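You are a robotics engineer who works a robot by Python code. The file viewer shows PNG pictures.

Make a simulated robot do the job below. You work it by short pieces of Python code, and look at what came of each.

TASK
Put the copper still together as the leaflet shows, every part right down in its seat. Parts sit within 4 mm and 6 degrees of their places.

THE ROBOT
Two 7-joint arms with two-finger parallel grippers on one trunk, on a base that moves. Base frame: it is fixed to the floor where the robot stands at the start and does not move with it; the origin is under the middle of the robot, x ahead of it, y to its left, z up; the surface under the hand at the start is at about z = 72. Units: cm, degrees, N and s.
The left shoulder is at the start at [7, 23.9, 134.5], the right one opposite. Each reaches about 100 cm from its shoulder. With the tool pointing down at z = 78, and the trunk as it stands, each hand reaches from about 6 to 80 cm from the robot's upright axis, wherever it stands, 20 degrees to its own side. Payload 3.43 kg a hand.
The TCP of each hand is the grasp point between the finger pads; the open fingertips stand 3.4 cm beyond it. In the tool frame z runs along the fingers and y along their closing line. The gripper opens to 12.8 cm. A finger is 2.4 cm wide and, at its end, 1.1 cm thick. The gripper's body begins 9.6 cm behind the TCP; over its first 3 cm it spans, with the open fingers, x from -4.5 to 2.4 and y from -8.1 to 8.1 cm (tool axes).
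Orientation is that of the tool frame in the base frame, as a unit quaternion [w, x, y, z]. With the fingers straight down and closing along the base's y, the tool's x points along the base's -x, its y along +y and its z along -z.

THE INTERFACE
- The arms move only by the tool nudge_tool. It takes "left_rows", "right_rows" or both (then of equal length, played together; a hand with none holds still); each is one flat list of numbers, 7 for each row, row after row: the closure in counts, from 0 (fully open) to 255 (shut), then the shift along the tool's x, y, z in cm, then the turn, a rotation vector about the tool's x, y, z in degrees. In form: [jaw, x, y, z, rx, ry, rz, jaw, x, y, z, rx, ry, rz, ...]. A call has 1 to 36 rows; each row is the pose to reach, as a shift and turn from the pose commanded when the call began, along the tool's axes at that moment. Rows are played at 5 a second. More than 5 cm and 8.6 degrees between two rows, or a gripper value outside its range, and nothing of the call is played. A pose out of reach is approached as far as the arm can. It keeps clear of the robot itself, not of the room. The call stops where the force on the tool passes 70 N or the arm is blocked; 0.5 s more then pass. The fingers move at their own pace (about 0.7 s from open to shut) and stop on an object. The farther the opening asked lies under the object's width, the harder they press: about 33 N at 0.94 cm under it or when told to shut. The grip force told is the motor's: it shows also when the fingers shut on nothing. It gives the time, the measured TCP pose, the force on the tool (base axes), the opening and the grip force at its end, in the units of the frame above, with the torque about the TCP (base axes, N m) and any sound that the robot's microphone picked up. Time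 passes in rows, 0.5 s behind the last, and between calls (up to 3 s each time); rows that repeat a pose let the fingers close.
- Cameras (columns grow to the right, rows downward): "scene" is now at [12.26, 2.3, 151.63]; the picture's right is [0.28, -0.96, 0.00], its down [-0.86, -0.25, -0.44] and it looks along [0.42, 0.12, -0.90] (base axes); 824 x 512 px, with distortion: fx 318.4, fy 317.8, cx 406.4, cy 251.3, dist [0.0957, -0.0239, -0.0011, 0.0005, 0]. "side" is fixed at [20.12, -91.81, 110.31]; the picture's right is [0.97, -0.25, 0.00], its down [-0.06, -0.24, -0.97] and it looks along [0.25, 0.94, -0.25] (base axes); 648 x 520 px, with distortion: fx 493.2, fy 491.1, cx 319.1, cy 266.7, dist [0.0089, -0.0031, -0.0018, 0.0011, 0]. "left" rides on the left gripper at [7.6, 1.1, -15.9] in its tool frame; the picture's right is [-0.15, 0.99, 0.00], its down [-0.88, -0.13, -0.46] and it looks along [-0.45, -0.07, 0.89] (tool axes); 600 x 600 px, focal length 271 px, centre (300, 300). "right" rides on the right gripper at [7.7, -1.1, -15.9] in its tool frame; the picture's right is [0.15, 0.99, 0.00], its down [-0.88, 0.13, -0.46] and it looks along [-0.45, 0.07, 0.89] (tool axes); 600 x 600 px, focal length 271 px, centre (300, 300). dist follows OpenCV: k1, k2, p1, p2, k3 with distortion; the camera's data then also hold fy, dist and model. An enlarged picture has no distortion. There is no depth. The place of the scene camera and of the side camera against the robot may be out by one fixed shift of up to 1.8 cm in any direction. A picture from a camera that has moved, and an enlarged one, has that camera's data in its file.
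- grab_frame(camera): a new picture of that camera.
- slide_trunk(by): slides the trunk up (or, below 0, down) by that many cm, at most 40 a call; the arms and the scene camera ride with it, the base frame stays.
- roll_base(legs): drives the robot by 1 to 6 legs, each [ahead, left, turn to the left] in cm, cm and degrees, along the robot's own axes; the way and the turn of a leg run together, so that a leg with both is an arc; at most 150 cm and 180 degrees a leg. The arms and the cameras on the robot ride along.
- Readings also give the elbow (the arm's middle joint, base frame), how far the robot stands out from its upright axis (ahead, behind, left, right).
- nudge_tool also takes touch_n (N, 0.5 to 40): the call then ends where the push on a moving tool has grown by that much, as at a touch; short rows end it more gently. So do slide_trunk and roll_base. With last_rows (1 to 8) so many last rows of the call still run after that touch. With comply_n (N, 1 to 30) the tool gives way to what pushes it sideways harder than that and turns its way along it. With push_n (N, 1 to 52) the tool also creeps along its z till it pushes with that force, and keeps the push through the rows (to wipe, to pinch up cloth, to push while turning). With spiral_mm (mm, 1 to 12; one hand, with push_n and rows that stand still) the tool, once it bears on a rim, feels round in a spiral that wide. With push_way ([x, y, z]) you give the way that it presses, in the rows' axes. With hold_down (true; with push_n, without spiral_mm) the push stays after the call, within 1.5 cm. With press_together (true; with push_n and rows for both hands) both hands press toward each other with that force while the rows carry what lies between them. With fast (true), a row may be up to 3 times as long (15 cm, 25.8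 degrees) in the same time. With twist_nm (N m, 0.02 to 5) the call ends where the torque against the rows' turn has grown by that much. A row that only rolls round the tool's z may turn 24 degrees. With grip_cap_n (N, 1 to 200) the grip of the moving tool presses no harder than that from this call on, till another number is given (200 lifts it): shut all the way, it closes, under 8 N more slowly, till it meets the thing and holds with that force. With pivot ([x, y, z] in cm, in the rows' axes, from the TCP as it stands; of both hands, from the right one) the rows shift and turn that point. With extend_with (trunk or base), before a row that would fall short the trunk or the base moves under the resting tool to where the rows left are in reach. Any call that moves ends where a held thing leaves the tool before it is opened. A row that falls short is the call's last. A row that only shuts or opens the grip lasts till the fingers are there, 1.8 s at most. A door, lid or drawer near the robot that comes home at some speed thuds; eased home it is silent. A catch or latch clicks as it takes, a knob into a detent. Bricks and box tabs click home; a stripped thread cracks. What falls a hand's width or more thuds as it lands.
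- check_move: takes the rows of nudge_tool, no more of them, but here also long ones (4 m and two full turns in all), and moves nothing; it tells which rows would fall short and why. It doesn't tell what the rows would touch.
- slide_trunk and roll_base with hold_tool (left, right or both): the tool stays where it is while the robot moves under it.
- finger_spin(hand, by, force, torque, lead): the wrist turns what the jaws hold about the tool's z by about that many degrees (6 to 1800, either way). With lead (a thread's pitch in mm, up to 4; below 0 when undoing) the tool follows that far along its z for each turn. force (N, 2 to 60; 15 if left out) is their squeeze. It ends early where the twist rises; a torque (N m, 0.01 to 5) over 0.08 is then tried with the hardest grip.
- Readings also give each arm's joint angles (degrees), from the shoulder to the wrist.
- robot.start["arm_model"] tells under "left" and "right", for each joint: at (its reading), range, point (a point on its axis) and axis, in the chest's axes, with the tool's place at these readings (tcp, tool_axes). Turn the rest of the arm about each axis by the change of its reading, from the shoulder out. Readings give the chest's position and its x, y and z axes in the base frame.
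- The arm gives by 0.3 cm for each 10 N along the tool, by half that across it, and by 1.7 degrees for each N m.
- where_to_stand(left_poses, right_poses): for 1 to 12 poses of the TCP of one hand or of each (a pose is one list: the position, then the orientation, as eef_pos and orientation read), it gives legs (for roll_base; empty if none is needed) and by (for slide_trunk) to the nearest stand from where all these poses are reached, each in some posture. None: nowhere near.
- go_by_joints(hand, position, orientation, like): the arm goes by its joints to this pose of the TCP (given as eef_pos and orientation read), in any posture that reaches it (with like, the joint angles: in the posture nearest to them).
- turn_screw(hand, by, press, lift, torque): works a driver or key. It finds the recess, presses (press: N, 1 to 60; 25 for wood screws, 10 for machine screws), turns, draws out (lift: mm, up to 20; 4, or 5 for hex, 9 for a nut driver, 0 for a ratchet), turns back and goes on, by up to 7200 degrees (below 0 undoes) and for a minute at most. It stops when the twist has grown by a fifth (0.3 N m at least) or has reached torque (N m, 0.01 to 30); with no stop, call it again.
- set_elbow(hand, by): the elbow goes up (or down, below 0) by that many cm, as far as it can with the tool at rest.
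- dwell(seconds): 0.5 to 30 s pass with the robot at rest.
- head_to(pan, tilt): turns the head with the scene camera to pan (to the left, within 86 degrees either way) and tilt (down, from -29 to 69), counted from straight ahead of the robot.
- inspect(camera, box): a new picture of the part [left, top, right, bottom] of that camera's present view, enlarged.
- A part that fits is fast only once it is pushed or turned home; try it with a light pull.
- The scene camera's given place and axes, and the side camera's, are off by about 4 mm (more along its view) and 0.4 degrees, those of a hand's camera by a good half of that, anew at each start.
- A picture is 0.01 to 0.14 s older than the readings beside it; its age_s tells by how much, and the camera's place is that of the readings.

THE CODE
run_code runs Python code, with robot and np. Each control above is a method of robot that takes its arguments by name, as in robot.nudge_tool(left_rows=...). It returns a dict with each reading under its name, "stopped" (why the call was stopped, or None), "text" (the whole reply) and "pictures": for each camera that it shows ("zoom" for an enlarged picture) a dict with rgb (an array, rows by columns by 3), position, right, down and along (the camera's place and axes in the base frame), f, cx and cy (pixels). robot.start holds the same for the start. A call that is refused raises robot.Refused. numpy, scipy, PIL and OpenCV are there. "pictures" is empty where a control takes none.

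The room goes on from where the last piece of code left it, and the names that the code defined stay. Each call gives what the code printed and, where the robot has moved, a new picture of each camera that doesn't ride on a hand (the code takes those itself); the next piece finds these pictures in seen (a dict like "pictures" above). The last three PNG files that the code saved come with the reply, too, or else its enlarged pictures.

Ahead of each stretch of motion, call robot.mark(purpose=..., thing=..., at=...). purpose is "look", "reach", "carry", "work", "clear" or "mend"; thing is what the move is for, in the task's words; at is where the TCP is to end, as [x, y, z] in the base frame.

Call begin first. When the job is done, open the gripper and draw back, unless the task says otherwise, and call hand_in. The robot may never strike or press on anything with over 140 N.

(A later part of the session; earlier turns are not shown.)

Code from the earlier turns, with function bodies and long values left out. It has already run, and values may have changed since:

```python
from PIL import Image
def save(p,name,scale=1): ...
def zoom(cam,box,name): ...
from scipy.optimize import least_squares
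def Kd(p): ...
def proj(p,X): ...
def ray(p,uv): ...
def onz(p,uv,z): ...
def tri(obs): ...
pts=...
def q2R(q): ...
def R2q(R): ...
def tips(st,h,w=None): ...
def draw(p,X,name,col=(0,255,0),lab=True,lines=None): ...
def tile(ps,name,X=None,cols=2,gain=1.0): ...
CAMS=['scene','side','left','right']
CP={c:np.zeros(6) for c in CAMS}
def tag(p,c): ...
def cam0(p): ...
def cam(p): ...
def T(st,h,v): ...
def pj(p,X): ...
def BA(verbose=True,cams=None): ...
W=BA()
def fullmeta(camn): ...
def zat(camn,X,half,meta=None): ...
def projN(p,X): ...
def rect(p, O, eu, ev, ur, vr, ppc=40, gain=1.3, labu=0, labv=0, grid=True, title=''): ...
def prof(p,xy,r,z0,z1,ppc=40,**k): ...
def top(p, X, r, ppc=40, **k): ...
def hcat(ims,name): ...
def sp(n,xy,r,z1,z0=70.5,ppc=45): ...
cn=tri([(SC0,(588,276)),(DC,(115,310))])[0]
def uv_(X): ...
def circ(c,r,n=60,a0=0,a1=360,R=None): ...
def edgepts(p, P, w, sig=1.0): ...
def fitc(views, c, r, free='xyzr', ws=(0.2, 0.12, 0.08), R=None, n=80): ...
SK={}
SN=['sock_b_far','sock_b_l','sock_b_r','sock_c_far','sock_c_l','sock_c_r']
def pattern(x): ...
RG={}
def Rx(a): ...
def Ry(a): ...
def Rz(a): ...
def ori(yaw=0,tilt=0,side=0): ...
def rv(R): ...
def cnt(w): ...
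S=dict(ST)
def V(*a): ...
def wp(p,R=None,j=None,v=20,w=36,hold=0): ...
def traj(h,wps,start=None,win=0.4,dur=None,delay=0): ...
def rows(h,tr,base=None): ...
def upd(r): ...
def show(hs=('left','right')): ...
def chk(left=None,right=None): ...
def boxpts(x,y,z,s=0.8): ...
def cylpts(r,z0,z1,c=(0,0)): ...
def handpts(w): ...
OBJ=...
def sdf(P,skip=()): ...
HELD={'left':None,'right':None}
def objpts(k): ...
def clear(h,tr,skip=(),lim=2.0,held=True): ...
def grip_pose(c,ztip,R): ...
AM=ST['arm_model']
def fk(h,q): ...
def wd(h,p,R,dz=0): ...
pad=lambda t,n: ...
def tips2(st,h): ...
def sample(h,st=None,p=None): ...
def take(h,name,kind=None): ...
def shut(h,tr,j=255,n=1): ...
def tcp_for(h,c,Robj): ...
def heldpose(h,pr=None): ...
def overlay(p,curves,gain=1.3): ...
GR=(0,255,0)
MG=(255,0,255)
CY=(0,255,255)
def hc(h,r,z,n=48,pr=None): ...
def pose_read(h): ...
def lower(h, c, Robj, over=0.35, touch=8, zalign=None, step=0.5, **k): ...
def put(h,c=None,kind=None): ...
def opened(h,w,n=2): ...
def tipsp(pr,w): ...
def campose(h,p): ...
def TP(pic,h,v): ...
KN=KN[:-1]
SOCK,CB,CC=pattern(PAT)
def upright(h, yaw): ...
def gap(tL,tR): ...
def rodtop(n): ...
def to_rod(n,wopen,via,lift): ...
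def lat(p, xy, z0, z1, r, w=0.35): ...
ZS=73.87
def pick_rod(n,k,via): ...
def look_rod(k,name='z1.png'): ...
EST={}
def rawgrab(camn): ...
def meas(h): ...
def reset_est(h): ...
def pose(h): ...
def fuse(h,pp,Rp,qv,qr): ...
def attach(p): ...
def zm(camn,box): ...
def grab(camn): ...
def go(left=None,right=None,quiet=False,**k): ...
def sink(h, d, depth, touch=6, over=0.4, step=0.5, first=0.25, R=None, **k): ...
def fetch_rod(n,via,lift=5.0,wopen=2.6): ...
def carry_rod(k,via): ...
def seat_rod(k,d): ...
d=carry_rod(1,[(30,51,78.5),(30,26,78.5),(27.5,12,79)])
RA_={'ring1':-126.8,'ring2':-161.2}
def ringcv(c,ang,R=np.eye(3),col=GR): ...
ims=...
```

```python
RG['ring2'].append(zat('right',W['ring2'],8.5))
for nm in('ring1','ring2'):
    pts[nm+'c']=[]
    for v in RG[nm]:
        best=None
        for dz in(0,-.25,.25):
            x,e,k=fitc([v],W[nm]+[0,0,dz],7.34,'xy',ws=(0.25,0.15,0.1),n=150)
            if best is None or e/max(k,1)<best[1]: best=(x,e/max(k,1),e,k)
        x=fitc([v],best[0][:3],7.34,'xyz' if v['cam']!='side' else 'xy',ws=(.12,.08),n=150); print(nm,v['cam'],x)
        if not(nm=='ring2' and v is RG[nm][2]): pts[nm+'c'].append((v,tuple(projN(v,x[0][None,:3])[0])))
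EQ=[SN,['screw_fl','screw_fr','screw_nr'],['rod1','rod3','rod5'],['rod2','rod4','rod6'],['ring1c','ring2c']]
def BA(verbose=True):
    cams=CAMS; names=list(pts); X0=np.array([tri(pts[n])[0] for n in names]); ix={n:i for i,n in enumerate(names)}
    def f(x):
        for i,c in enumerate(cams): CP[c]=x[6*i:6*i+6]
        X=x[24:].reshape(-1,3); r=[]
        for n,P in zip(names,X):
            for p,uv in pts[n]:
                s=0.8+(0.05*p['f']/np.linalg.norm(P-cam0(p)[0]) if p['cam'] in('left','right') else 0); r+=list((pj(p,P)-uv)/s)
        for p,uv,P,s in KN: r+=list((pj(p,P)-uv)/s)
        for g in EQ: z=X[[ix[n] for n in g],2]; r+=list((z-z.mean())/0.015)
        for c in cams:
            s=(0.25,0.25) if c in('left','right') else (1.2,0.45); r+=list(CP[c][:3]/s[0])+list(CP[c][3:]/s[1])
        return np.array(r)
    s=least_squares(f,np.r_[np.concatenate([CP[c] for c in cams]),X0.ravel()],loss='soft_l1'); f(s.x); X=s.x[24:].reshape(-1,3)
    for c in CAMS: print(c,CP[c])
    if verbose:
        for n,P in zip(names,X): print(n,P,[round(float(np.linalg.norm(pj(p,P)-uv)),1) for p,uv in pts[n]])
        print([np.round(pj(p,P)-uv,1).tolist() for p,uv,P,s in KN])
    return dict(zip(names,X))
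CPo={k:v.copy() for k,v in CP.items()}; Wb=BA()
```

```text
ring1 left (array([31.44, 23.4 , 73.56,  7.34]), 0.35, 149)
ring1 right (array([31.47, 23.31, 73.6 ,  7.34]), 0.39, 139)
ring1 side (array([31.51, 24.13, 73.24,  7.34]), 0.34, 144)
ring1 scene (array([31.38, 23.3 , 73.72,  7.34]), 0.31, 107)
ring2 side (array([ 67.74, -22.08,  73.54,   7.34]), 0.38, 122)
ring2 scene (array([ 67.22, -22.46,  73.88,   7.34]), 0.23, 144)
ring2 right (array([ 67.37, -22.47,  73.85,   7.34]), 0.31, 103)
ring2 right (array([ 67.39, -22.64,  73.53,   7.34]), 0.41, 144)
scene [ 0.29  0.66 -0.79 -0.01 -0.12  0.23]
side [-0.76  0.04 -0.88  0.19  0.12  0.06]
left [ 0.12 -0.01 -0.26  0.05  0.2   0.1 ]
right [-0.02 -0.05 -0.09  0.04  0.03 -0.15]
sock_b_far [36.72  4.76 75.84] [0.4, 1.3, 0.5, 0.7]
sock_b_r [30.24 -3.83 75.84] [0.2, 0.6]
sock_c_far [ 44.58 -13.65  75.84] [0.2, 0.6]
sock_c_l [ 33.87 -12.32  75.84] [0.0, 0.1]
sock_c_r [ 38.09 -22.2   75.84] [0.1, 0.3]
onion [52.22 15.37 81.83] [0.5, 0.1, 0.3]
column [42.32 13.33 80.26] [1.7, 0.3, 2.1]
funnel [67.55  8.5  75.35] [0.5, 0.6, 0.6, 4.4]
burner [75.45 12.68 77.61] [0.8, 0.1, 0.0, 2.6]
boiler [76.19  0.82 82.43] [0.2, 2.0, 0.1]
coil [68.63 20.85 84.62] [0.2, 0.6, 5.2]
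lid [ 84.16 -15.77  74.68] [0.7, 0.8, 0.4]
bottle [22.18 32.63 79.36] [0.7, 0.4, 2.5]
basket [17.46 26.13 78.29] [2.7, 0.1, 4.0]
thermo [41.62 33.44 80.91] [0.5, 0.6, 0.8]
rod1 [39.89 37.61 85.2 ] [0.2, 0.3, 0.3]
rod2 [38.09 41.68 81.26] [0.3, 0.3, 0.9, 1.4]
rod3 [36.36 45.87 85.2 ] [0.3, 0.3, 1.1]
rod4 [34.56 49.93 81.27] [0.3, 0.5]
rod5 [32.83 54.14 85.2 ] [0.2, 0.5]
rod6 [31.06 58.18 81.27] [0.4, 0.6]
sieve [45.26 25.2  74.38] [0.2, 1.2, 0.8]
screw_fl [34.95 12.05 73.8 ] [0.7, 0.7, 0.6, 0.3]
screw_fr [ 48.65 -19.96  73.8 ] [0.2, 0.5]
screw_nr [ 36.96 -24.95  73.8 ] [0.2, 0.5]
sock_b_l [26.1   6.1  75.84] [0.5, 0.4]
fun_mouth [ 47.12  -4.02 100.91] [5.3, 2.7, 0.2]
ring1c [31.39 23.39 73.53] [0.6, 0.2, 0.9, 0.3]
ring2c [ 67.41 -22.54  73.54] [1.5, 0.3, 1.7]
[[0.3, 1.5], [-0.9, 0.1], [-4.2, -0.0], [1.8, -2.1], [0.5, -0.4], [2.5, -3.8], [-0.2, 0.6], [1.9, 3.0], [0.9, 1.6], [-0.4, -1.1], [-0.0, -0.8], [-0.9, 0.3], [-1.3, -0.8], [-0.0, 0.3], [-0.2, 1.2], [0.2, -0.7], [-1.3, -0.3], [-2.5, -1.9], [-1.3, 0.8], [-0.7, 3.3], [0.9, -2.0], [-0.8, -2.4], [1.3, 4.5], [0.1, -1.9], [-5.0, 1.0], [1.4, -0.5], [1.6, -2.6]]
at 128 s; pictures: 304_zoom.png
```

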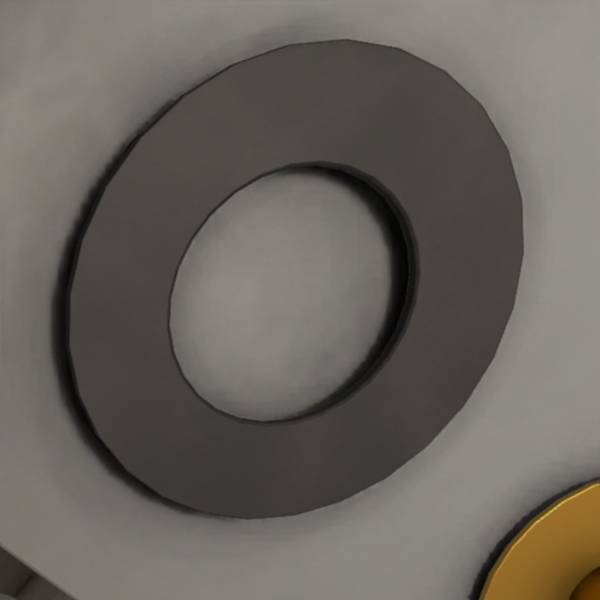

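```python
for n in SN:
    x,e,k=fitc(SK[n],Wb[n],1.07,'xy'); Wb[n]=x[:3]
s=least_squares(lambda x:(pattern(x)[0]-np.array([Wb[n][:2] for n in SN])).ravel(),[35,-7,23,6.2,20]); PAT=s.x; SOCK,CB,CC=pattern(PAT); print(PAT,CB,CC)
for n in['basket','column','onion','boiler','coil','lid','sieve','thermo']: W[n]=Wb[n]; OBJ[n][1][:2]=W[n][:2]
for n in('ring1','ring2'): W[n]=Wb[n+'c']; OBJ[n][1][:]=V(*W[n][:2],72.02)
def dirv(a): return V(np.cos(np.radians(a)),np.sin(np.radians(a)),0)
gL=V(*W['ring1'][:2],75.98)+5.56*dirv(60); RL=ori(-30)
gR=V(*W['ring2'][:2],75.98)+5.56*dirv(-130); RR=ori(-40)
p0,R0_=pose('left'); t0=opened('left',2.6,1)
tL=t0+traj('left',[wp(p0+[0,0,5.8],v=13),wp(V(31,17,87),ori(-20),cnt(5.2)),wp(gL+[0,-.5,6],RL,cnt(5.2)),wp(gL+[0,0,2.5],v=12),wp(gL,v=7,hold=.15)],start=t0[-1])
tR=traj('right',[wp(gR+[0,-1,8],RR,cnt(5.2)),wp(gR+[0,0,2.5],v=12),wp(gR,v=7,hold=.15)],dur=len(tL))
clear('left',tL,skip=['ring1']); clear('right',tR,skip=['ring2']); tL=shut('left',tL,n=2); tR=shut('right',tR,n=2); r=chk(tL,tR); assert 'short' not in r['text']
robot.mark(purpose='reach',thing='the two rings',at=list(gL)); go(tL,tR,grip_cap_n=200)
take('left','ring1'); take('right','ring2')
ims=[]
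for h,n in(('left','ring1'),('right','ring2')):
    c,R=heldpose(h); a=zat(h,c+[0,0,1.5],8.5); b=zat('side',c,8.5); RG[n+'h']=(a,b)
    x=fitc([a],c+[0,0,1.51],7.34,'xy',ws=(.3,.15,.1),n=200); print(n,x,x[0][:2]-c[:2])
    ims.append([overlay(a,ringcv(c,RA_[n])[:2],1.8),overlay(b,ringcv(c,RA_[n]),2.2)])
hcat(ims[0],'z1.png'); hcat(ims[1],'z2.png')
```

```text
[34.93 -6.89 23.07  6.2  19.99] [31.01  2.3 ] [ 38.85 -16.09]
left clear: [((0.58, 15), ('hand', 'table')), ((0.69, 2), ('hand', 'rod6'))]
right clear: [((0.58, 15), ('hand', 'table'))]
18 rows: every row is in reach
left 18 rows; read-cmd [0.13 0.19 0.05]
right 18 rows; read-cmd [0.1  0.1  0.03]
left p [34.28 28.36 76.02] z [-0.002, -0.002, -1.0] w 3.4 grip 32.5 F [-0.5, 0.9, 3.4] M [-0.02, -0.08, 0.0] q [55.1, 53.7, -112.6, 120.7, 40.9, -62.2, 54.6] elb [29.04, 56.76, 117.65]
right p [ 63.91 -26.73  76.  ] z [-0.001, 0.0, -1.0] w 3.42 grip 32.6 F [-0.2, -0.3, -0.2] M [-0.01, -0.03, 0.02] q [43.5, 29.5, -59.5, 70.4, -128.2, 79.9, -106.8] elb [34.92, -42.64, 107.56]
t 133.1 stopped None chest [0.48, 0.07, 134.58] base [-0.06, 0.3, 0.2] []
ring1 in tool [ 0.04 -5.73  4.01] w 3.4
ring2 in tool [-0.01  5.46  3.98] w 3.42
ring1 (array([31.46, 23.56, 73.53,  7.34]), 0.48, 179) [0.06 0.17]
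ring2 (array([ 67.5 , -22.51,  73.53,   7.34]), 0.51, 174) [0.09 0.03]
at 133 s; pictures: scene, side, z1.png, z2.png
```

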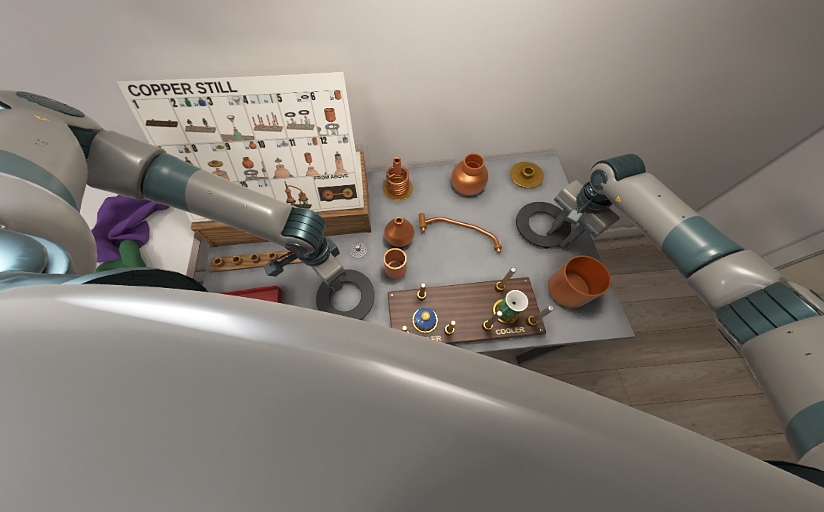

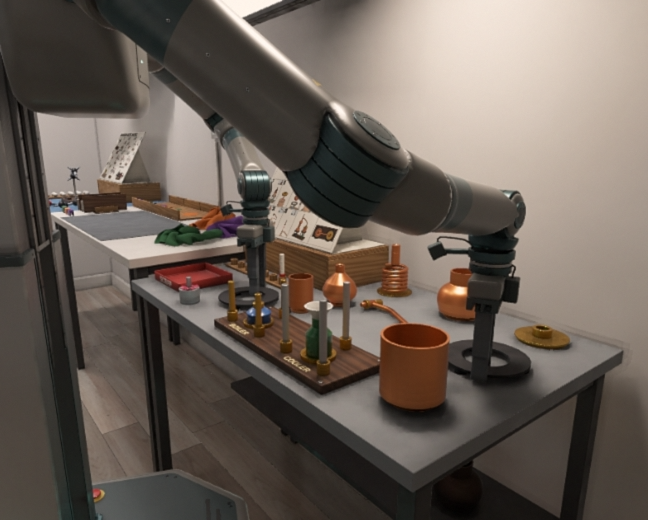

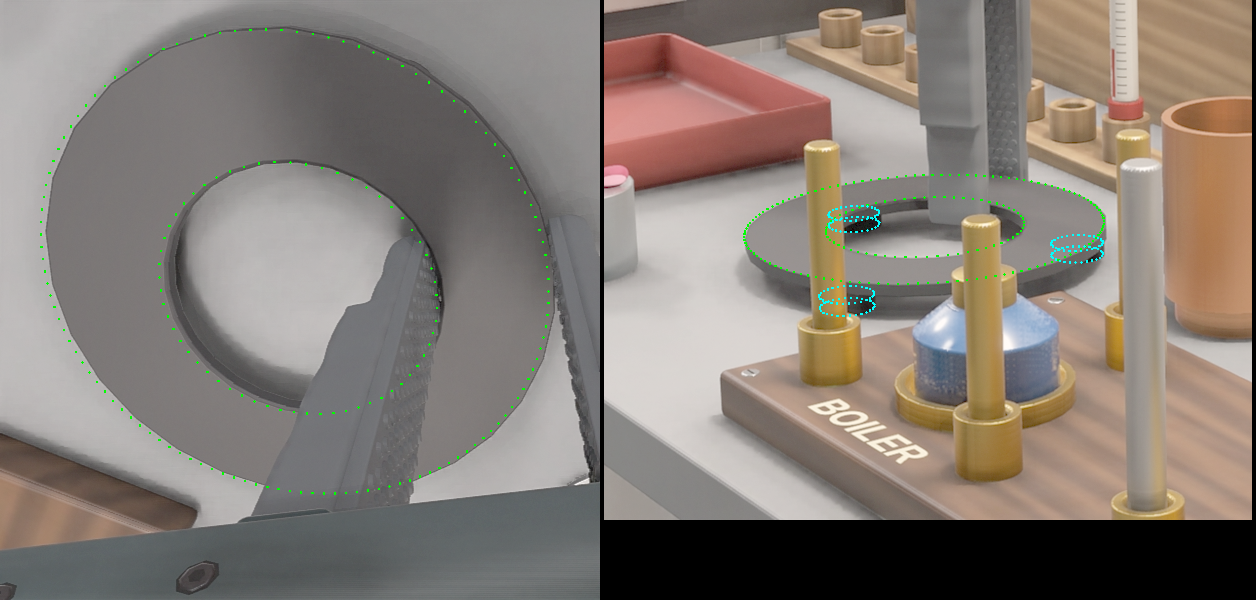

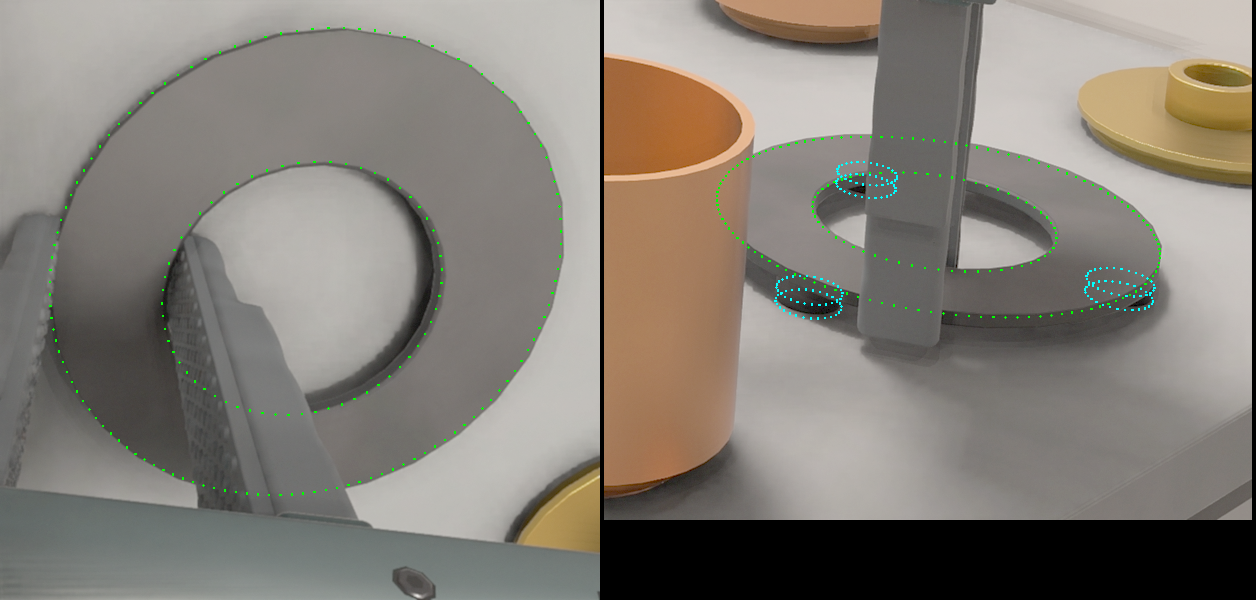

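```python
def phase(p,c,R=np.eye(3),r=7.34,N=None):
    n=720; P=circ(c,r,n,R=R); e,nn,ok=edgepts(p,P,max(2.5,0.14*p['f']/np.linalg.norm(c-cam(p)[0])),0.8)
    cc,Rc=cam(p); d=np.c_[(e[:,0]-p['cx'])/p['f'],(e[:,1]-p['cy'])/p['f'],np.ones(n)]@Rc; t=((c-cc)@R[:,2])/(d@R[:,2]); Q=(cc+d*t[:,None]-c)@R
    rr=np.hypot(Q[:,0],Q[:,1]); a=np.arctan2(Q[:,1],Q[:,0]); out=[]
    for k in(N or range(16,50)):
        A=np.c_[np.ones(n),np.cos(a),np.sin(a),np.cos(2*a),np.sin(2*a),np.cos(k*a),np.sin(k*a)][ok]
        s=least_squares(lambda x:A@x-rr[ok],np.r_[r,np.zeros(6)],loss='cauchy',f_scale=.015).x
        out.append((round(float(np.hypot(s[5],s[6])),3),k,round(float(np.degrees(np.arctan2(s[6],s[5]))/k%(360/k)),2)))
    return sorted(out)[::-1][:2]
for h,n,xy in(('left','ring1',(31.46,23.56)),('right','ring2',(67.5,-22.51))):
    p,R=pose(h); HELD[h]['p']=R.T@(V(*xy,72.02)-p); print(HELD[h]['p'])
    print(n,'now',phase(RG[n+'h'][0],V(*xy,73.53)),'before',[phase(v,V(*W[n][:2],73.53))[0] for v in RG[n] if v['cam']!='side'],'guess',RA_[n]%15,RA_[n]%(360/28))
```

```text
[ 0.06 -5.55  4.01]
ring1 now [(0.018, 28, 9.88), (0.007, 27, 1.12)] before [(0.019, 28, 9.85), (0.018, 28, 10.06), (0.017, 28, 10.13)] guess 8.200000000000003 1.7714285714285793
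[-0.06  5.54  3.98]
ring2 now [(0.019, 28, 5.36), (0.009, 24, 2.64)] before [(0.019, 28, 5.54), (0.018, 28, 5.72), (0.018, 28, 5.52)] guess 3.8000000000000114 5.942857142857161
at 133 s; pictures: none, as the robot has not moved
```

```python
RA_={'ring1':-127.2,'ring2':-161.7}
ZS=73.8; RT=[82.2]*3+[86.15]*3
for k in range(6):
    X=V(*SOCK[k],RT[k]); b=zat('side',X,2); vs=[b]
    if k!=1: vs.append(zat('scene',X,2))
    x=fitc(vs,X,.55,'xyz' if k!=1 else 'z',ws=(.2,.1,.06)); print(k,x[0][:3]-X,x[1:],lat(b,SOCK[k],RT[k]-1.3,RT[k]-.5,.6)[:3])
ANG=PAT[2]-120
cL=V(*CB,82.2-1.0); cR=V(*CC,86.15-1.0)
RoL=Rz(ANG-RA_['ring1']); RoR=Rz(ANG-RA_['ring2'])
pL,RLp=tcp_for('left',cL,RoL); pR,RRp=tcp_for('right',cR,RoR); p0,_=pose('left'); q0,_=pose('right')
tL=traj('left',[wp(p0+[0,0,6],v=11),wp(V(33.5,23,89),v=15),wp(pL+[.5,2,4.6],RLp,v=15),wp(pL+[0,0,1.8],v=8,hold=.2)])
tR=traj('right',[wp(q0+[0,0,7],v=11),wp(V(60,-25,92),ori(-25),v=18),wp(pR+[2,0,4.8],RRp,v=15),wp(pR+[0,0,1.8],v=8,hold=.2)])
for k in range(6): OBJ['sock%d'%k][1][:]=V(*SOCK[k],ZS)
for n,k in(('rod1',5),('rod3',3),('rod5',4),('rod2',2),('rod4',0),('rod6',1)): OBJ[n][1][:]=V(*SOCK[k],ZS+.05)
clear('left',tL); clear('right',tR); print(min(wd('left',p,R) for p,R,j in tL),min(wd('right',p,R) for p,R,j in tR),min(gap(tL,tR))); r=chk(tL,tR)
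```

```text
0 [0.05 0.06 0.01] (0.49, 120) (np.float64(0.015), 0.615, np.float64(0.62))
1 [0.   0.   0.04] (0.6, 57) (np.float64(0.015), 0.585, np.float64(0.98))
2 [0.04 0.07 0.1 ] (0.38, 100) (np.float64(-0.01), 0.6, np.float64(1.424))
3 [-0.03 -0.05  0.15] (0.5, 119) (np.float64(0.02), 0.6, np.float64(0.927))
4 [-0.06  0.03  0.13] (0.49, 119) (np.float64(-0.015), 0.615, np.float64(1.547))
5 [ 0.01 -0.08 -0.14] (0.43, 103) (np.float64(-0.05), 0.6, np.float64(3.498))
left clear: [((0.31, 0), ('held', 'table')), ((0.9, 0), ('hand', 'table')), ((1.02, 15), ('held', 'rod4')), ((1.02, 15), ('held', 'rod6')), ((1.05, 15), ('held', 'rod2'))]
right clear: [((0.31, 0), ('held', 'table')), ((0.89, 0), ('hand', 'table')), ((0.97, 17), ('held', 'rod1')), ((0.98, 17), ('held', 'rod3')), ((0.99, 17), ('held', 'rod5'))]
34.20429181073023 39.685753854912754 16.1
19 rows: every row is in reach
at 133 s; pictures: scene, side, 328_zoom.png, 329_zoom.png, 331_zoom.png
```

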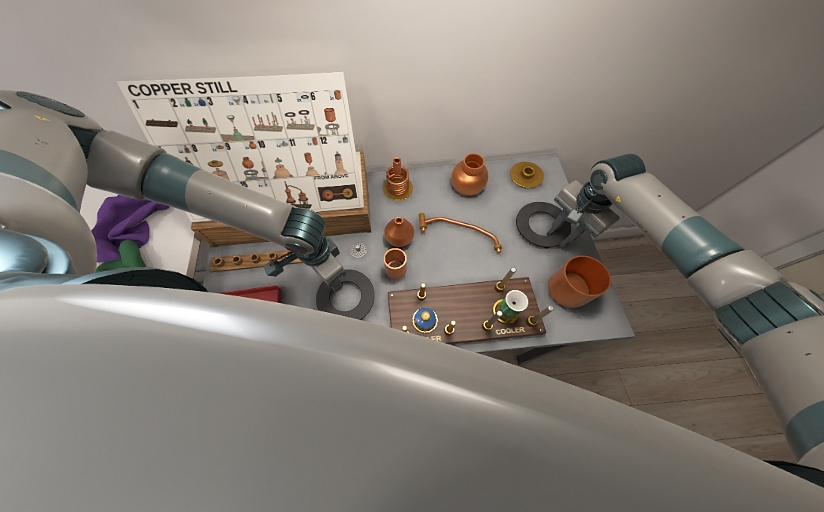

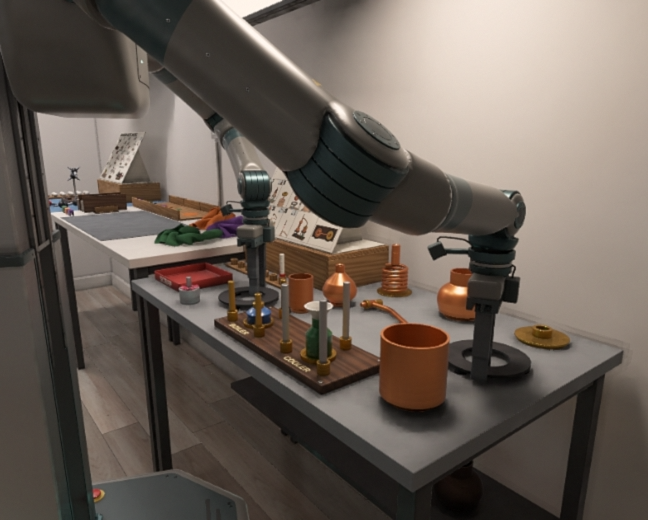

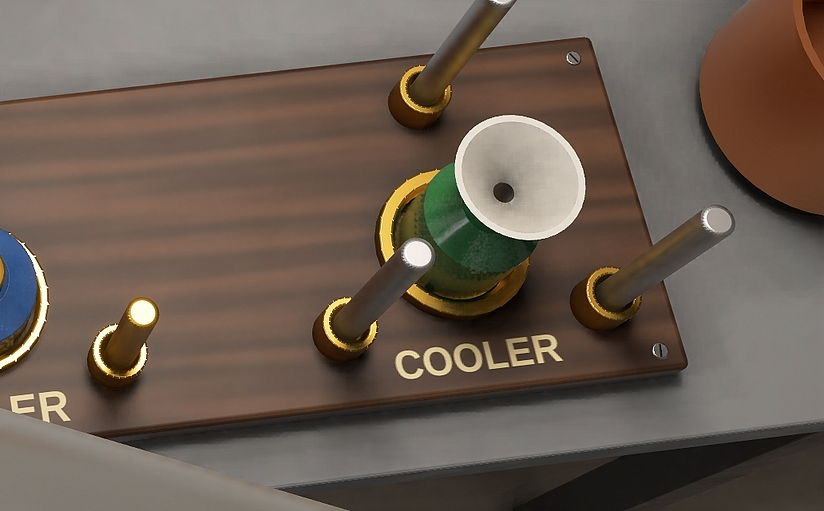

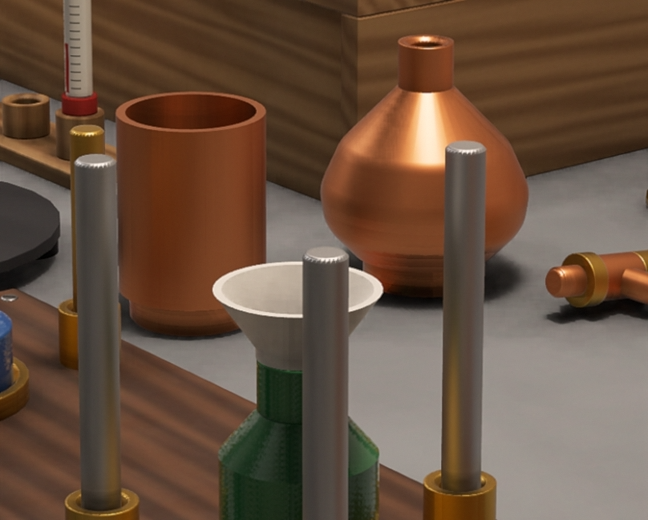

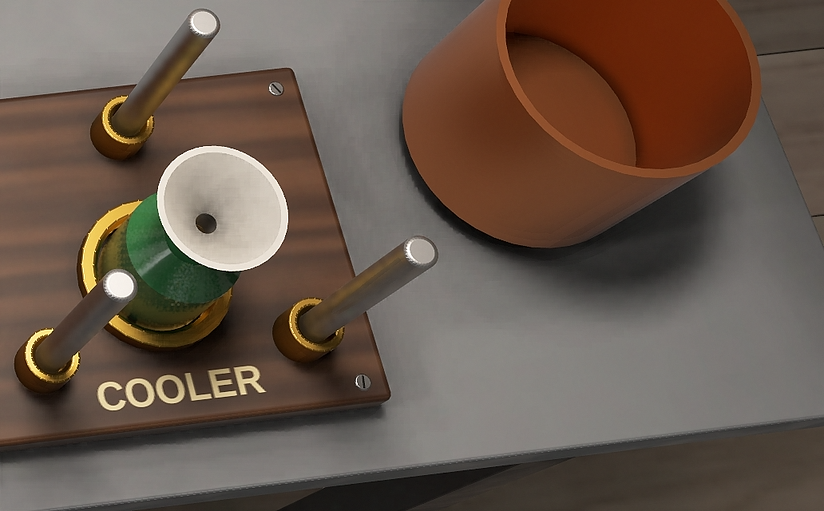

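```python
robot.mark(purpose='carry',thing='rings onto the rods',at=list(pL)); go(tL,tR)
def look_ring(h,n,C,ks,zt,name):
    c,R=heldpose(h); a=zat(h,c,8.5); b=zat('side',c,8.5)
    cv=ringcv(c,RA_[n],R)+[(circ(V(*SOCK[k],zt),.6,16),MG) for k in ks]+[(circ(V(*SOCK[k],75.84),1.07,24),MG) for k in ks]
    cv+=[(circ(V(*C,74.65),3.06,48),MG)]
    x=fitc([a],c+1.51*R[:,2],7.34,'xyz',ws=(.2,.12,.08),n=200,R=R); print(n,'fit-model',x[0][:3]-c-1.51*R[:,2],x[1:],'offset',c[:2]-C,'z',c[2]-zt,phase(a,x[0][:3],R,N=[28]))
    hcat([overlay(a,[cv[0],cv[1]]+cv[8:],1.6),overlay(b,cv,2.0)],name); return a,b
A1,B1=look_ring('left','ring1',CB,[0,1,2],82.2,'z1.png'); A2,B2=look_ring('right','ring2',CC,[3,4,5],86.2,'z2.png')
hcat([prof(zat('side',V(*SOCK[k],z),3),SOCK[k],2.5,z-2,z+3.5,60,gain=2.2) for k,z in((1,82.2),(2,82.2),(4,86.2),(5,86.2))],'z3.png')
```

```text
left 19 rows; read-cmd [-0.22 -0.12 -0.01]
right 19 rows; read-cmd [-0.02  0.01 -0.2 ]
left p [30.85  7.77 86.99] z [0.0, -0.0, -1.0] w 3.4 grip 33.3 F [0.0, 1.0, -1.2] M [0.09, 0.0, 0.01] q [54.4, 27.1, -100.9, 133.7, 48.4, -93.5, 109.0] elb [38.7, 40.44, 110.84]
right p [ 41.12 -21.13  90.75] z [0.002, -0.005, -1.0] w 3.42 grip 32.9 F [0.0, 0.6, -1.8] M [-0.11, -0.04, -0.02] q [43.1, 46.3, -69.5, 129.9, -124.1, 97.4, -129.2] elb [29.74, -52.87, 112.0]
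t 137.9 stopped None chest [0.44, -0.14, 134.29] base [-0.06, 0.3, 0.2] []
ring1 fit-model [ 0.01 -0.01 -0.03] (0.55, 173) offset [-0.18 -0.09] z 0.7766172122700965 [(0.018, 28, 9.88)]
ring2 fit-model [-0.02 -0.06  0.04] (0.61, 167) offset [0.02 0.  ] z 0.5458371560440867 [(0.018, 28, 5.43)]
at 138 s; pictures: scene, side, z1.png, z2.png, z3.png
```

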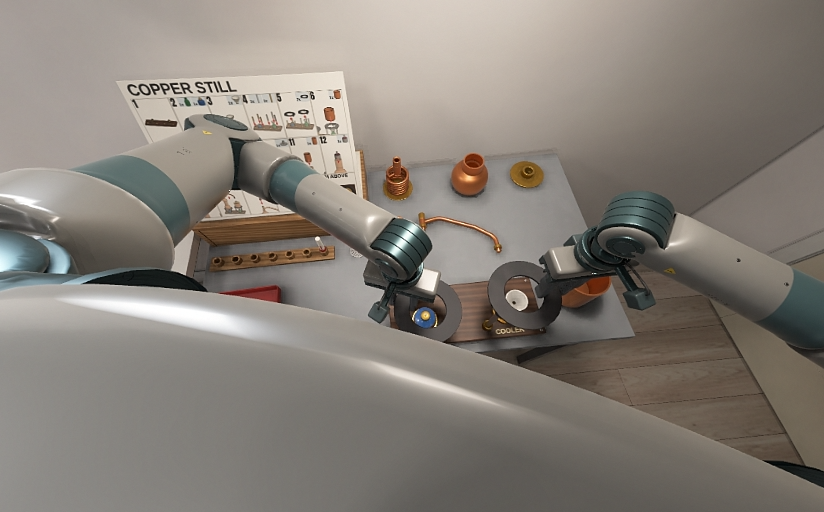

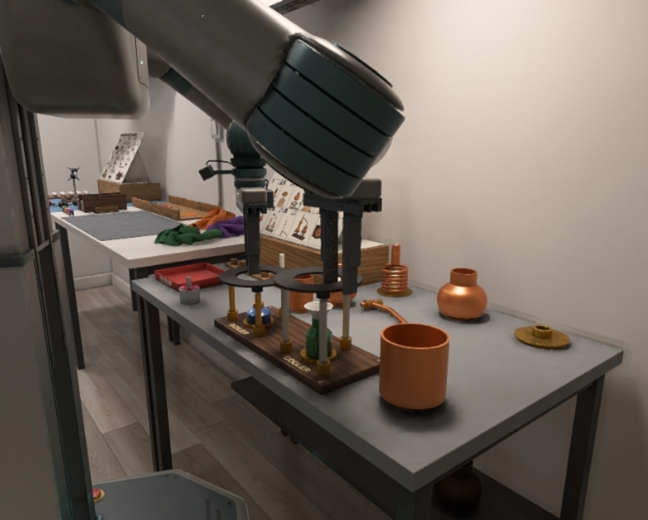

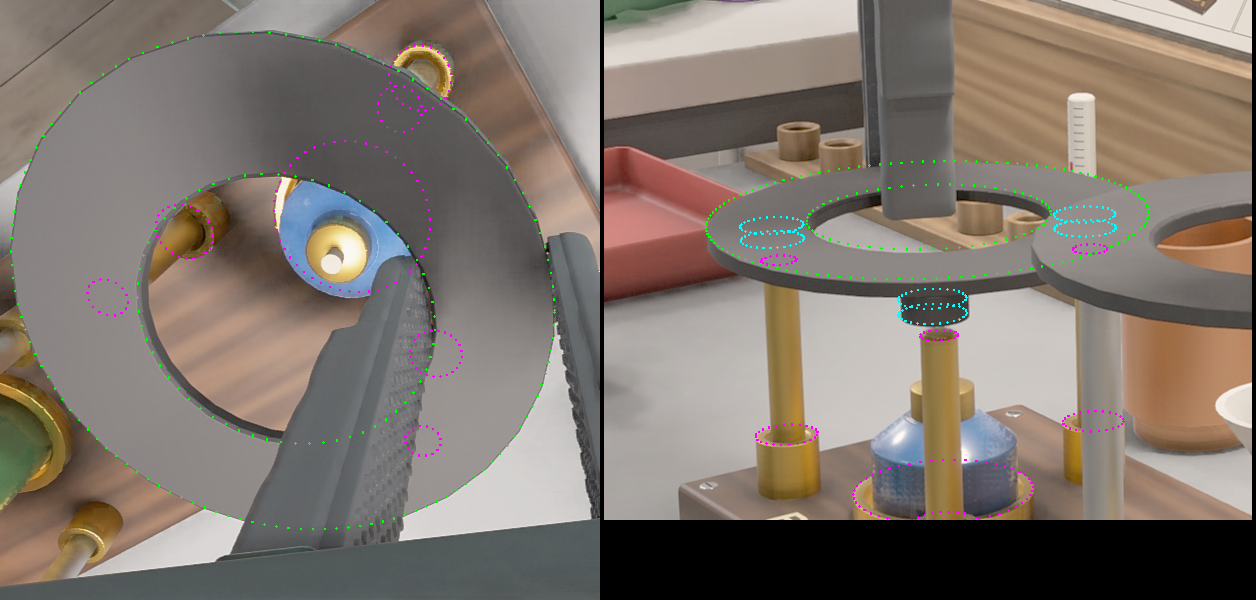

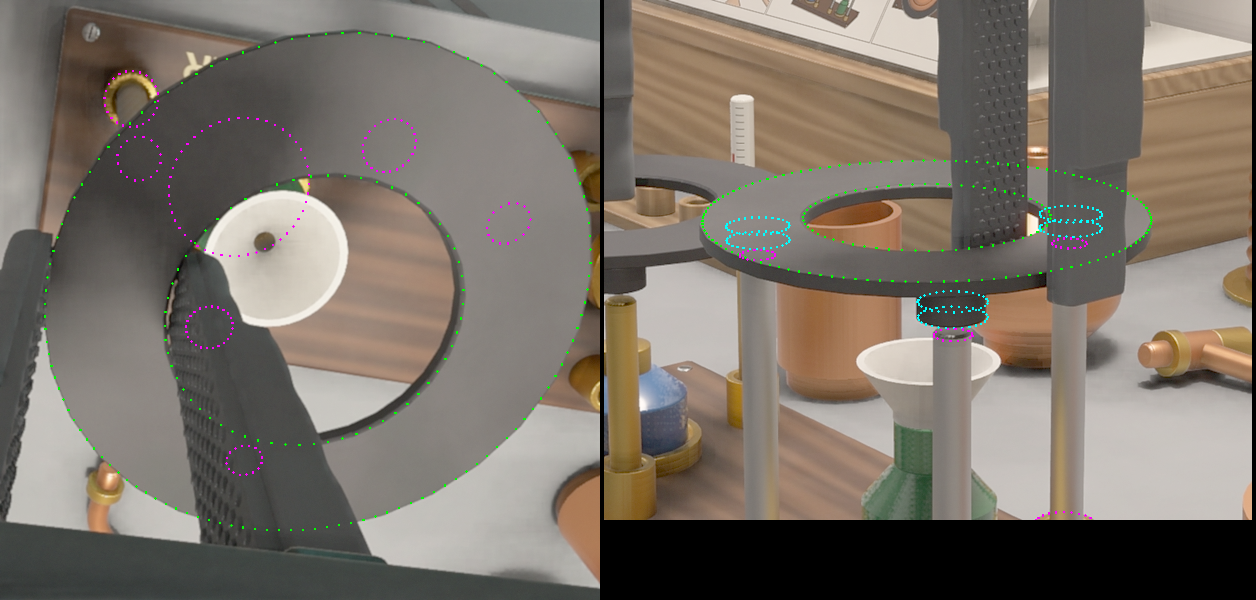

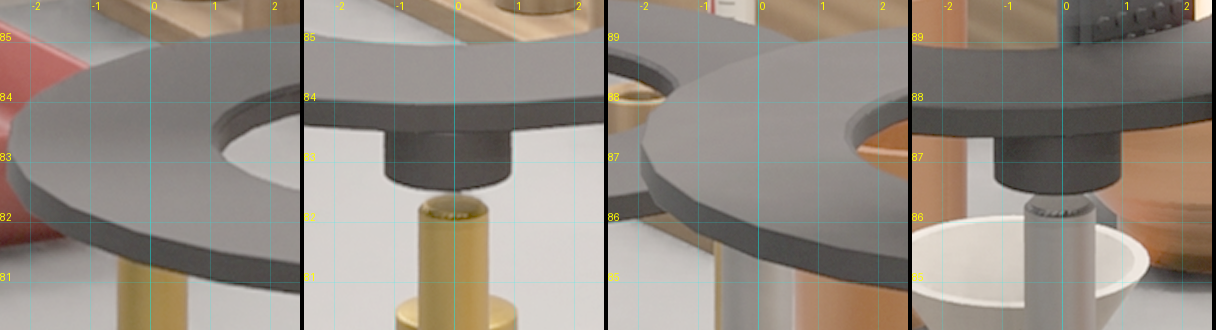

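```python
robot.mark(purpose='carry',thing='ring onto the brass rods',at=list(pL))
r=sink('left',(0.13,0.08),1.75,touch=8,over=0.6,first=0.2,step=0.4); print(heldpose('left')[0]-cL)
robot.mark(purpose='carry',thing='ring onto the steel rods',at=list(pR))
r=sink('right',(0.02,0.02),1.55,touch=8,over=0.6,first=0.2,step=0.4); print(heldpose('right')[0]-cR)
hcat([prof(zat('side',V(*CB,82),8),CB,8.5,78,87,50,gain=2)],'z1.png'); hcat([prof(zat('side',V(*CC,86),8),CC,8.5,82,91,50,gain=2)],'z2.png')
```

```text
left 7 rows; read-cmd [ 0.15 -0.02  0.66]
left p [31.06  7.84 85.3 ] z [-0.0, -0.003, -1.0] w 3.4 grip 33.2 F [0.1, 0.4, -0.9] M [0.01, -0.03, 0.01] q [53.1, 27.7, -101.4, 131.8, 46.6, -91.6, 107.2] elb [37.87, 40.89, 110.34]
t 139.9 stopped stopped in row 7 (left hand): the force on the tool changed by as much as was asked; the commanded pose now lies on the row's line, as far along as the tool got chest [0.45, -0.15, 134.28] base [-0.06, 0.3, 0.2] []
went down 1.69 of 1.75
[ 0.02 -0.03  0.1 ]
right 6 rows; read-cmd [-0.04 -0.07  0.73]
right p [ 41.12 -21.15  89.34] z [0.002, -0.003, -1.0] w 3.42 grip 33.4 F [-0.5, -0.4, -0.2] M [-0.01, -0.01, -0.02] q [42.1, 46.3, -70.3, 128.4, -125.7, 95.8, -130.0] elb [29.33, -52.62, 111.56]
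t 141.7 stopped stopped in row 6 (right hand): the force on the tool changed by as much as was asked; the commanded pose now lies on the row's line, as far along as the tool got chest [0.43, -0.14, 134.28] base [-0.06, 0.3, 0.2] []
went down 1.42 of 1.55
[ 0.02 -0.    0.19]
at 142 s; pictures: scene, side, z1.png, z2.png
```

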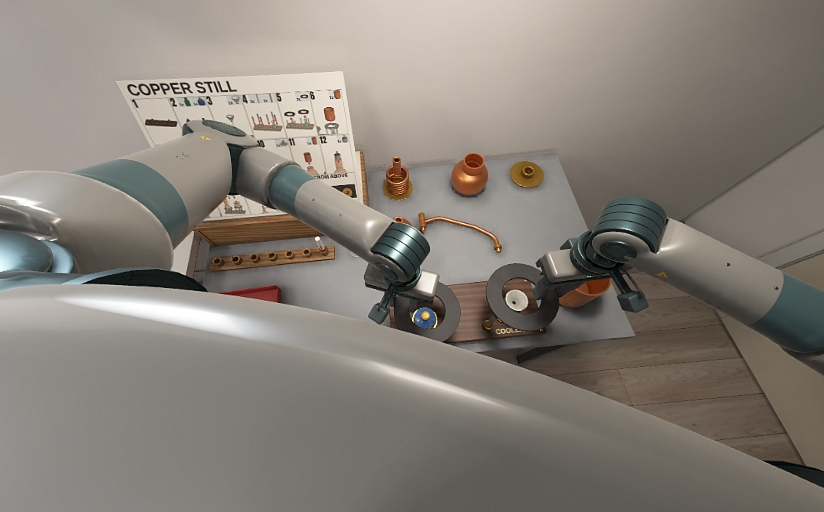

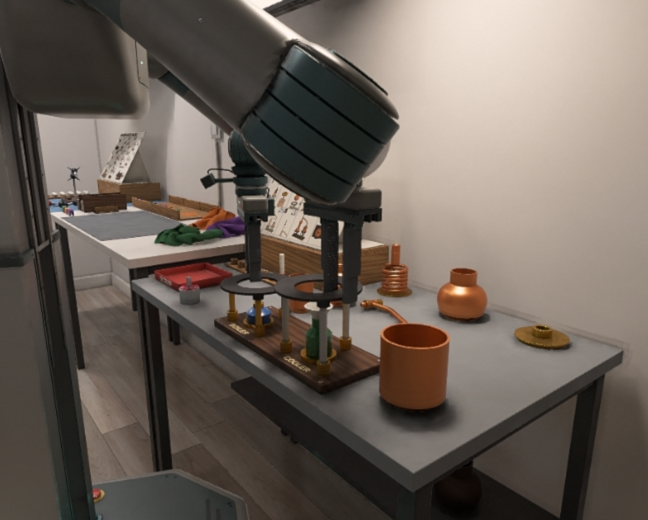

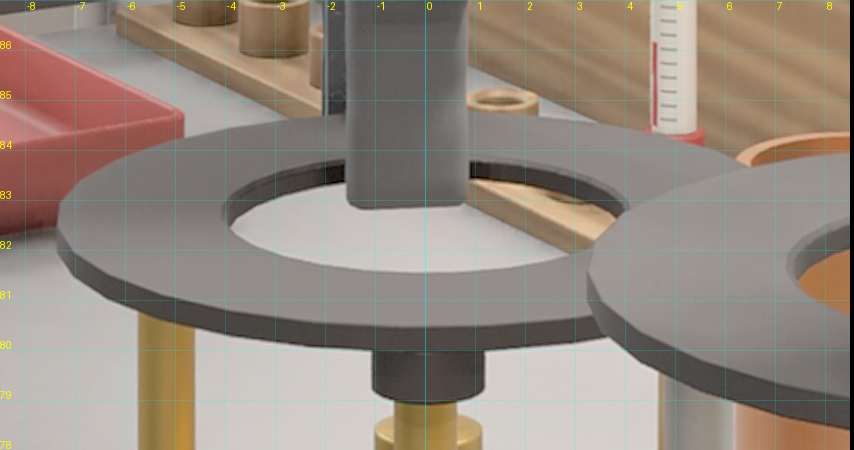

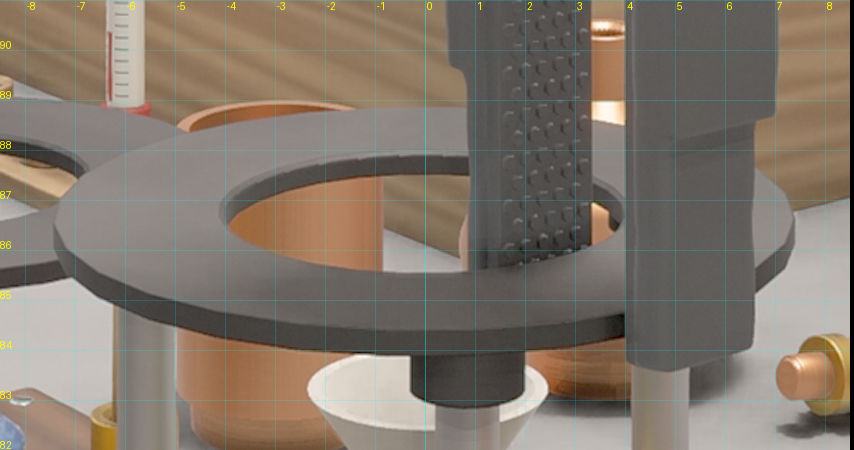

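```python
put('left',V(*CB,81.2)); put('right',V(*CC,85.2))
def armsim(h,tr,q=None):
    q=np.array(S[h+'_joint angles'] if q is None else q,float); c=V(*S['chest position']); A=np.array(S['chest axes']).T; lo,hi=np.array(AM[h]['range']).T; out=[]
    for p,R,j in tr:
        pt=A.T@(p-c); Rt=A.T@R
        for it in range(6):
            t,Rk,P=fk(h,q); e=np.r_[pt-t,rv(Rt@Rk.T)*.5]
            if np.abs(e).max()<.05: break
            J=np.zeros((6,7))
            for i in range(7):
                q2=q.copy(); q2[i]+=.1; t2,R2,_=fk(h,q2); J[:,i]=np.r_[t2-t,rv(R2@Rk.T)*.5]/.1
            w=np.ones(7)
            for _ in range(2):
                Jw=J*w; dq=w*(Jw.T@np.linalg.solve(Jw@Jw.T+1e-3*np.eye(6),e)); bad=(q+dq<lo)|(q+dq>hi)
                if not bad.any(): break
                w[bad]=0.02
            q=np.clip(q+dq,lo,hi)
        P=fk(h,q)[2]; out.append((q.copy(),c+P@A.T))
    return out
def armclear(h,tr,lim=6,q=None,skip=()):
    sim=armsim(h,tr,q); best={}; sk=tuple(skip)+tuple(H['name'] for H in HELD.values() if H)
    for i,(q,P) in enumerate(sim):
        for lab,a,b,r in(('upper',P[1],P[3],7.0),('fore',P[3],P[5],5.2)):
            for n,d in sdf(np.linspace(a,b,14),sk).items():
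                if d-r<best.get((lab,n),(lim,))[0]: best[(lab,n)]=(round(float(d-r),1),i)
    print(h,'arm:',sorted([(v,k) for k,v in best.items()]),'end q',sim[-1][0].round(0),'elbow',sim[-1][1][3].round(1)); return sim
vs=[zat('side',cn,5.5),zat('scene',cn,5.5),zat('right',cn,5.5)]
print([fitc([v],cn,4.97,'xy',ws=(.25,.12,.08))[0] for v in vs]); x=fitc(vs[:2],cn,4.97,ws=(.25,.12,.08)); print(x); 
hcat([top(v,x[0][:3],5.5,38) for v in vs],'z1.png'); W['can']=x[0][:3]; OBJ['can'][1][:2]=W['can'][:2]
gR=V(*W['can'][:2],82.2); RR=ori(0); gL=V(*W['coil'][:2],84.9); RL=ori(15)
p0,_=pose('left'); q0,_=pose('right'); t0=opened('left',4.8,2); u0=opened('right',4.8,2)
tL=t0+traj('left',[wp(p0+[0,0,5],v=12),wp(V(48,13,93),ori(8)),wp(gL+[-1.5,-.5,7],RL,cnt(4)),wp(gL+[0,0,4],v=10)],start=t0[-1])
tR=u0+traj('right',[wp(q0+[0,0,5],v=12),wp(gR+[-1,1,11],RR,cnt(12),v=14),wp(gR+[0,0,4.6],v=10)],start=u0[-1],dur=len(tL)-2)
tL2=traj('left',[wp(gL,v=8)],start=tL[-1]); tR2=traj('right',[wp(gR,v=8)],start=tR[-1])
clear('left',tL+tL2,skip=['ring1']); clear('right',tR+tR2,skip=['ring2']); armclear('left',tL+tL2); armclear('right',tR+tR2); r=chk(tL+tL2,tR+tR2)
```

```text
[array([ 49.83, -30.37,  82.53,   4.97]), array([ 49.8 , -30.51,  82.53,   4.97]), array([ 49.8 , -30.47,  82.53,   4.97])]
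(array([ 49.55, -30.52,  82.63,   4.79]), 0.81, 105)
left clear: [((0.94, 22), ('hand', 'coil'))]
right clear: [((1.03, 22), ('hand', 'can'))]
left arm: [((2.1, 22), ('fore', 'leaflet')), ((3.0, 22), ('fore', 'wall'))] end q [ 66.  28. -87.  69.  73. -74.  58.] elbow [ 43.   40.6 118.5]
right arm: [] end q [  38.   49.  -65.  106. -125.   83. -128.] elbow [ 26.8 -54.9 111.5]
23 rows: every row is in reach
at 142 s; pictures: scene, side, z1.png
```

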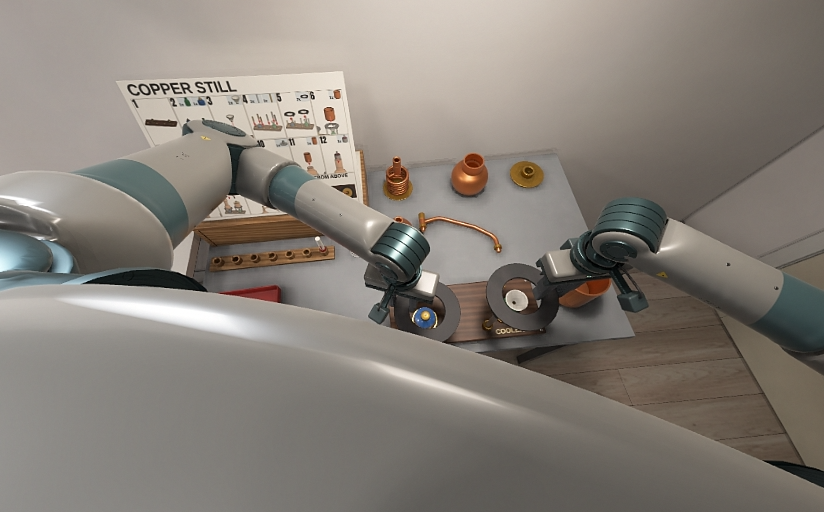

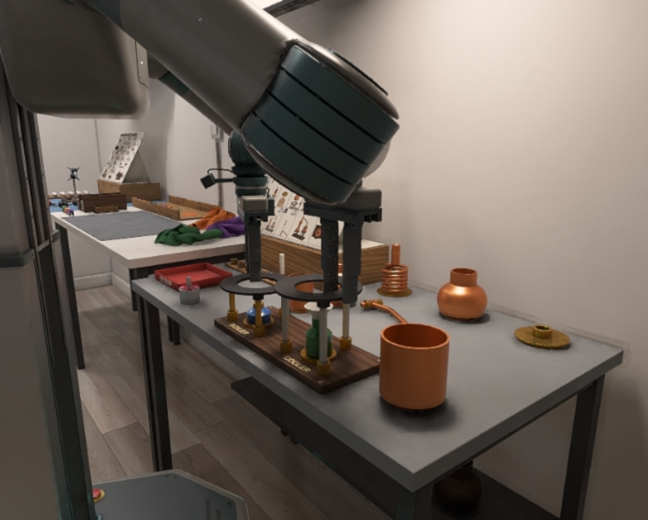

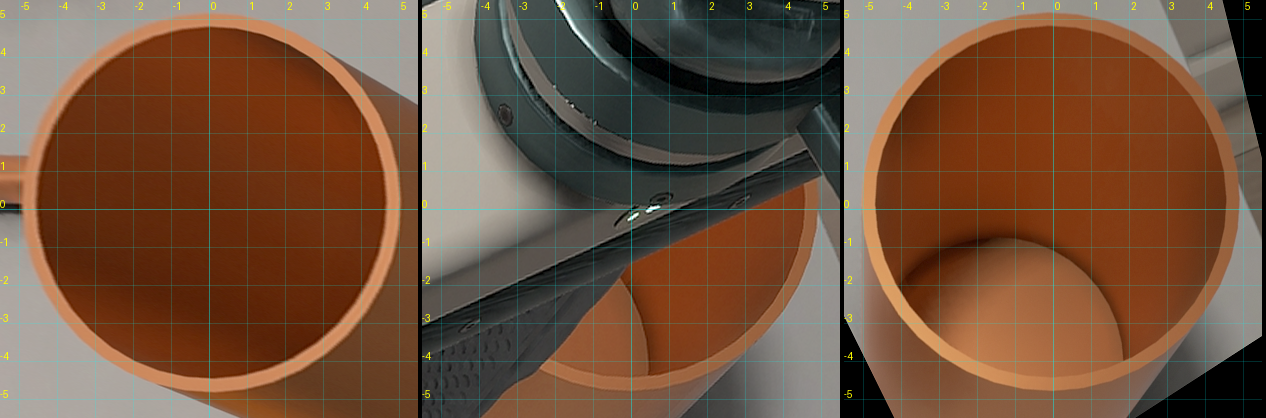

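```python
W['can']=V(49.8,-30.47,82.58); OBJ['can'][1][:2]=W['can'][:2]
gR=V(*W['can'][:2],82.2); RL=ori(15,12); gL=grip_pose(W['coil'],81.9,RL)
tL=t0+traj('left',[wp(p0+[0,0,5],v=12),wp(V(48,13,93),ori(8,5)),wp(gL+[-1.5,-.5,7],RL,cnt(4)),wp(gL+[0,0,3.6],v=10)],start=t0[-1])
tR=u0+traj('right',[wp(q0+[0,0,5],v=12),wp(gR+[-1,1,11],RR,cnt(12),v=14),wp(gR+[0,0,4.6],v=10)],start=u0[-1],dur=len(tL)-2)
tL2=traj('left',[wp(gL,v=8)],start=tL[-1]); tR2=traj('right',[wp(gR,v=8)],start=tR[-1])
clear('left',tL+tL2,skip=['ring1']); clear('right',tR+tR2,skip=['ring2']); armclear('left',tL+tL2); armclear('left',tL); r=chk(tL+tL2,tR+tR2); assert 'short' not in r['text']
robot.mark(purpose='reach',thing='cooler can (right hand) and coil (left hand)',at=list(gR)); go(tL,tR)
a=zat('left',W['coil'],3); b=zat('right',W['can'],6)
hcat([top(a,W['coil'],2,100),top(b,W['can'],5.5,38)],'z1.png'); print(fitc([a],W['coil'],1.06,'xy')[0],fitc([b],W['can'],4.97,'xy')[0])
for n,C,z in(('ring1',CB,82.7),('ring2',CC,86.7)):
    vs=[zat('side',V(*C,z),8.5),zat('scene',V(*C,z),8.5)]; x=fitc(vs,V(*C,z),7.34,'xyz',n=150); print(n,x,x[0][:2]-C); RG[n+'p']=vs; W[n+'p']=x[0][:3]
hcat([overlay(RG['ring2p'][0],[(circ(W[n+'p'],7.34,100),GR) for n in('ring1','ring2')],1.6),overlay(RG['ring1p'][0],[(circ(W[n+'p'],7.34,100),GR) for n in('ring1','ring2')],1.6)],'z2.png')
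```

```text
left clear: [((0.94, 22), ('hand', 'coil'))]
right clear: [((1.03, 22), ('hand', 'can'))]
left arm: [((4.9, 22), ('fore', 'leaflet'))] end q [ 65.  32. -90.  83.  58. -70.  72.] elbow [ 41.6  43.4 118.3]
left arm: [] end q [ 68.  33. -89.  86.  60. -74.  73.] elbow [ 41.8  44.3 120.1]
23 rows: every row is in reach
left 18 rows; read-cmd [-0.02  0.01  0.03]
right 18 rows; read-cmd [-0.05  0.05 -0.06]
left p [67.92 20.67 88.85] z [0.194, 0.053, -0.979] w 4.1 grip 0.0 F [0.1, -0.1, -0.5] M [0.02, -0.02, -0.03] q [67.6, 33.2, -88.7, 86.9, 60.1, -74.6, 73.2] elb [41.72, 44.68, 120.28]
right p [ 49.76 -30.43  86.76] z [-0.0, -0.002, -1.0] w 12.04 grip 0.1 F [0.4, 0.1, 1.0] M [0.02, -0.02, -0.04] q [41.7, 51.5, -63.9, 111.4, -121.3, 87.3, -126.4] elb [27.18, -55.21, 113.71]
t 146.0 stopped None chest [0.46, -0.08, 134.54] base [-0.06, 0.3, 0.2] []
[68.69 20.88 84.62  1.06] [ 49.79 -30.55  82.58   4.97]
ring1 (array([31.06,  2.26, 82.81,  7.34]), 0.58, 224) [ 0.04 -0.04]
ring2 (array([ 38.85, -16.1 ,  86.84,   7.34]), 0.41, 289) [-0.   -0.01]
at 146 s; pictures: scene, side, z1.png, z2.png
```

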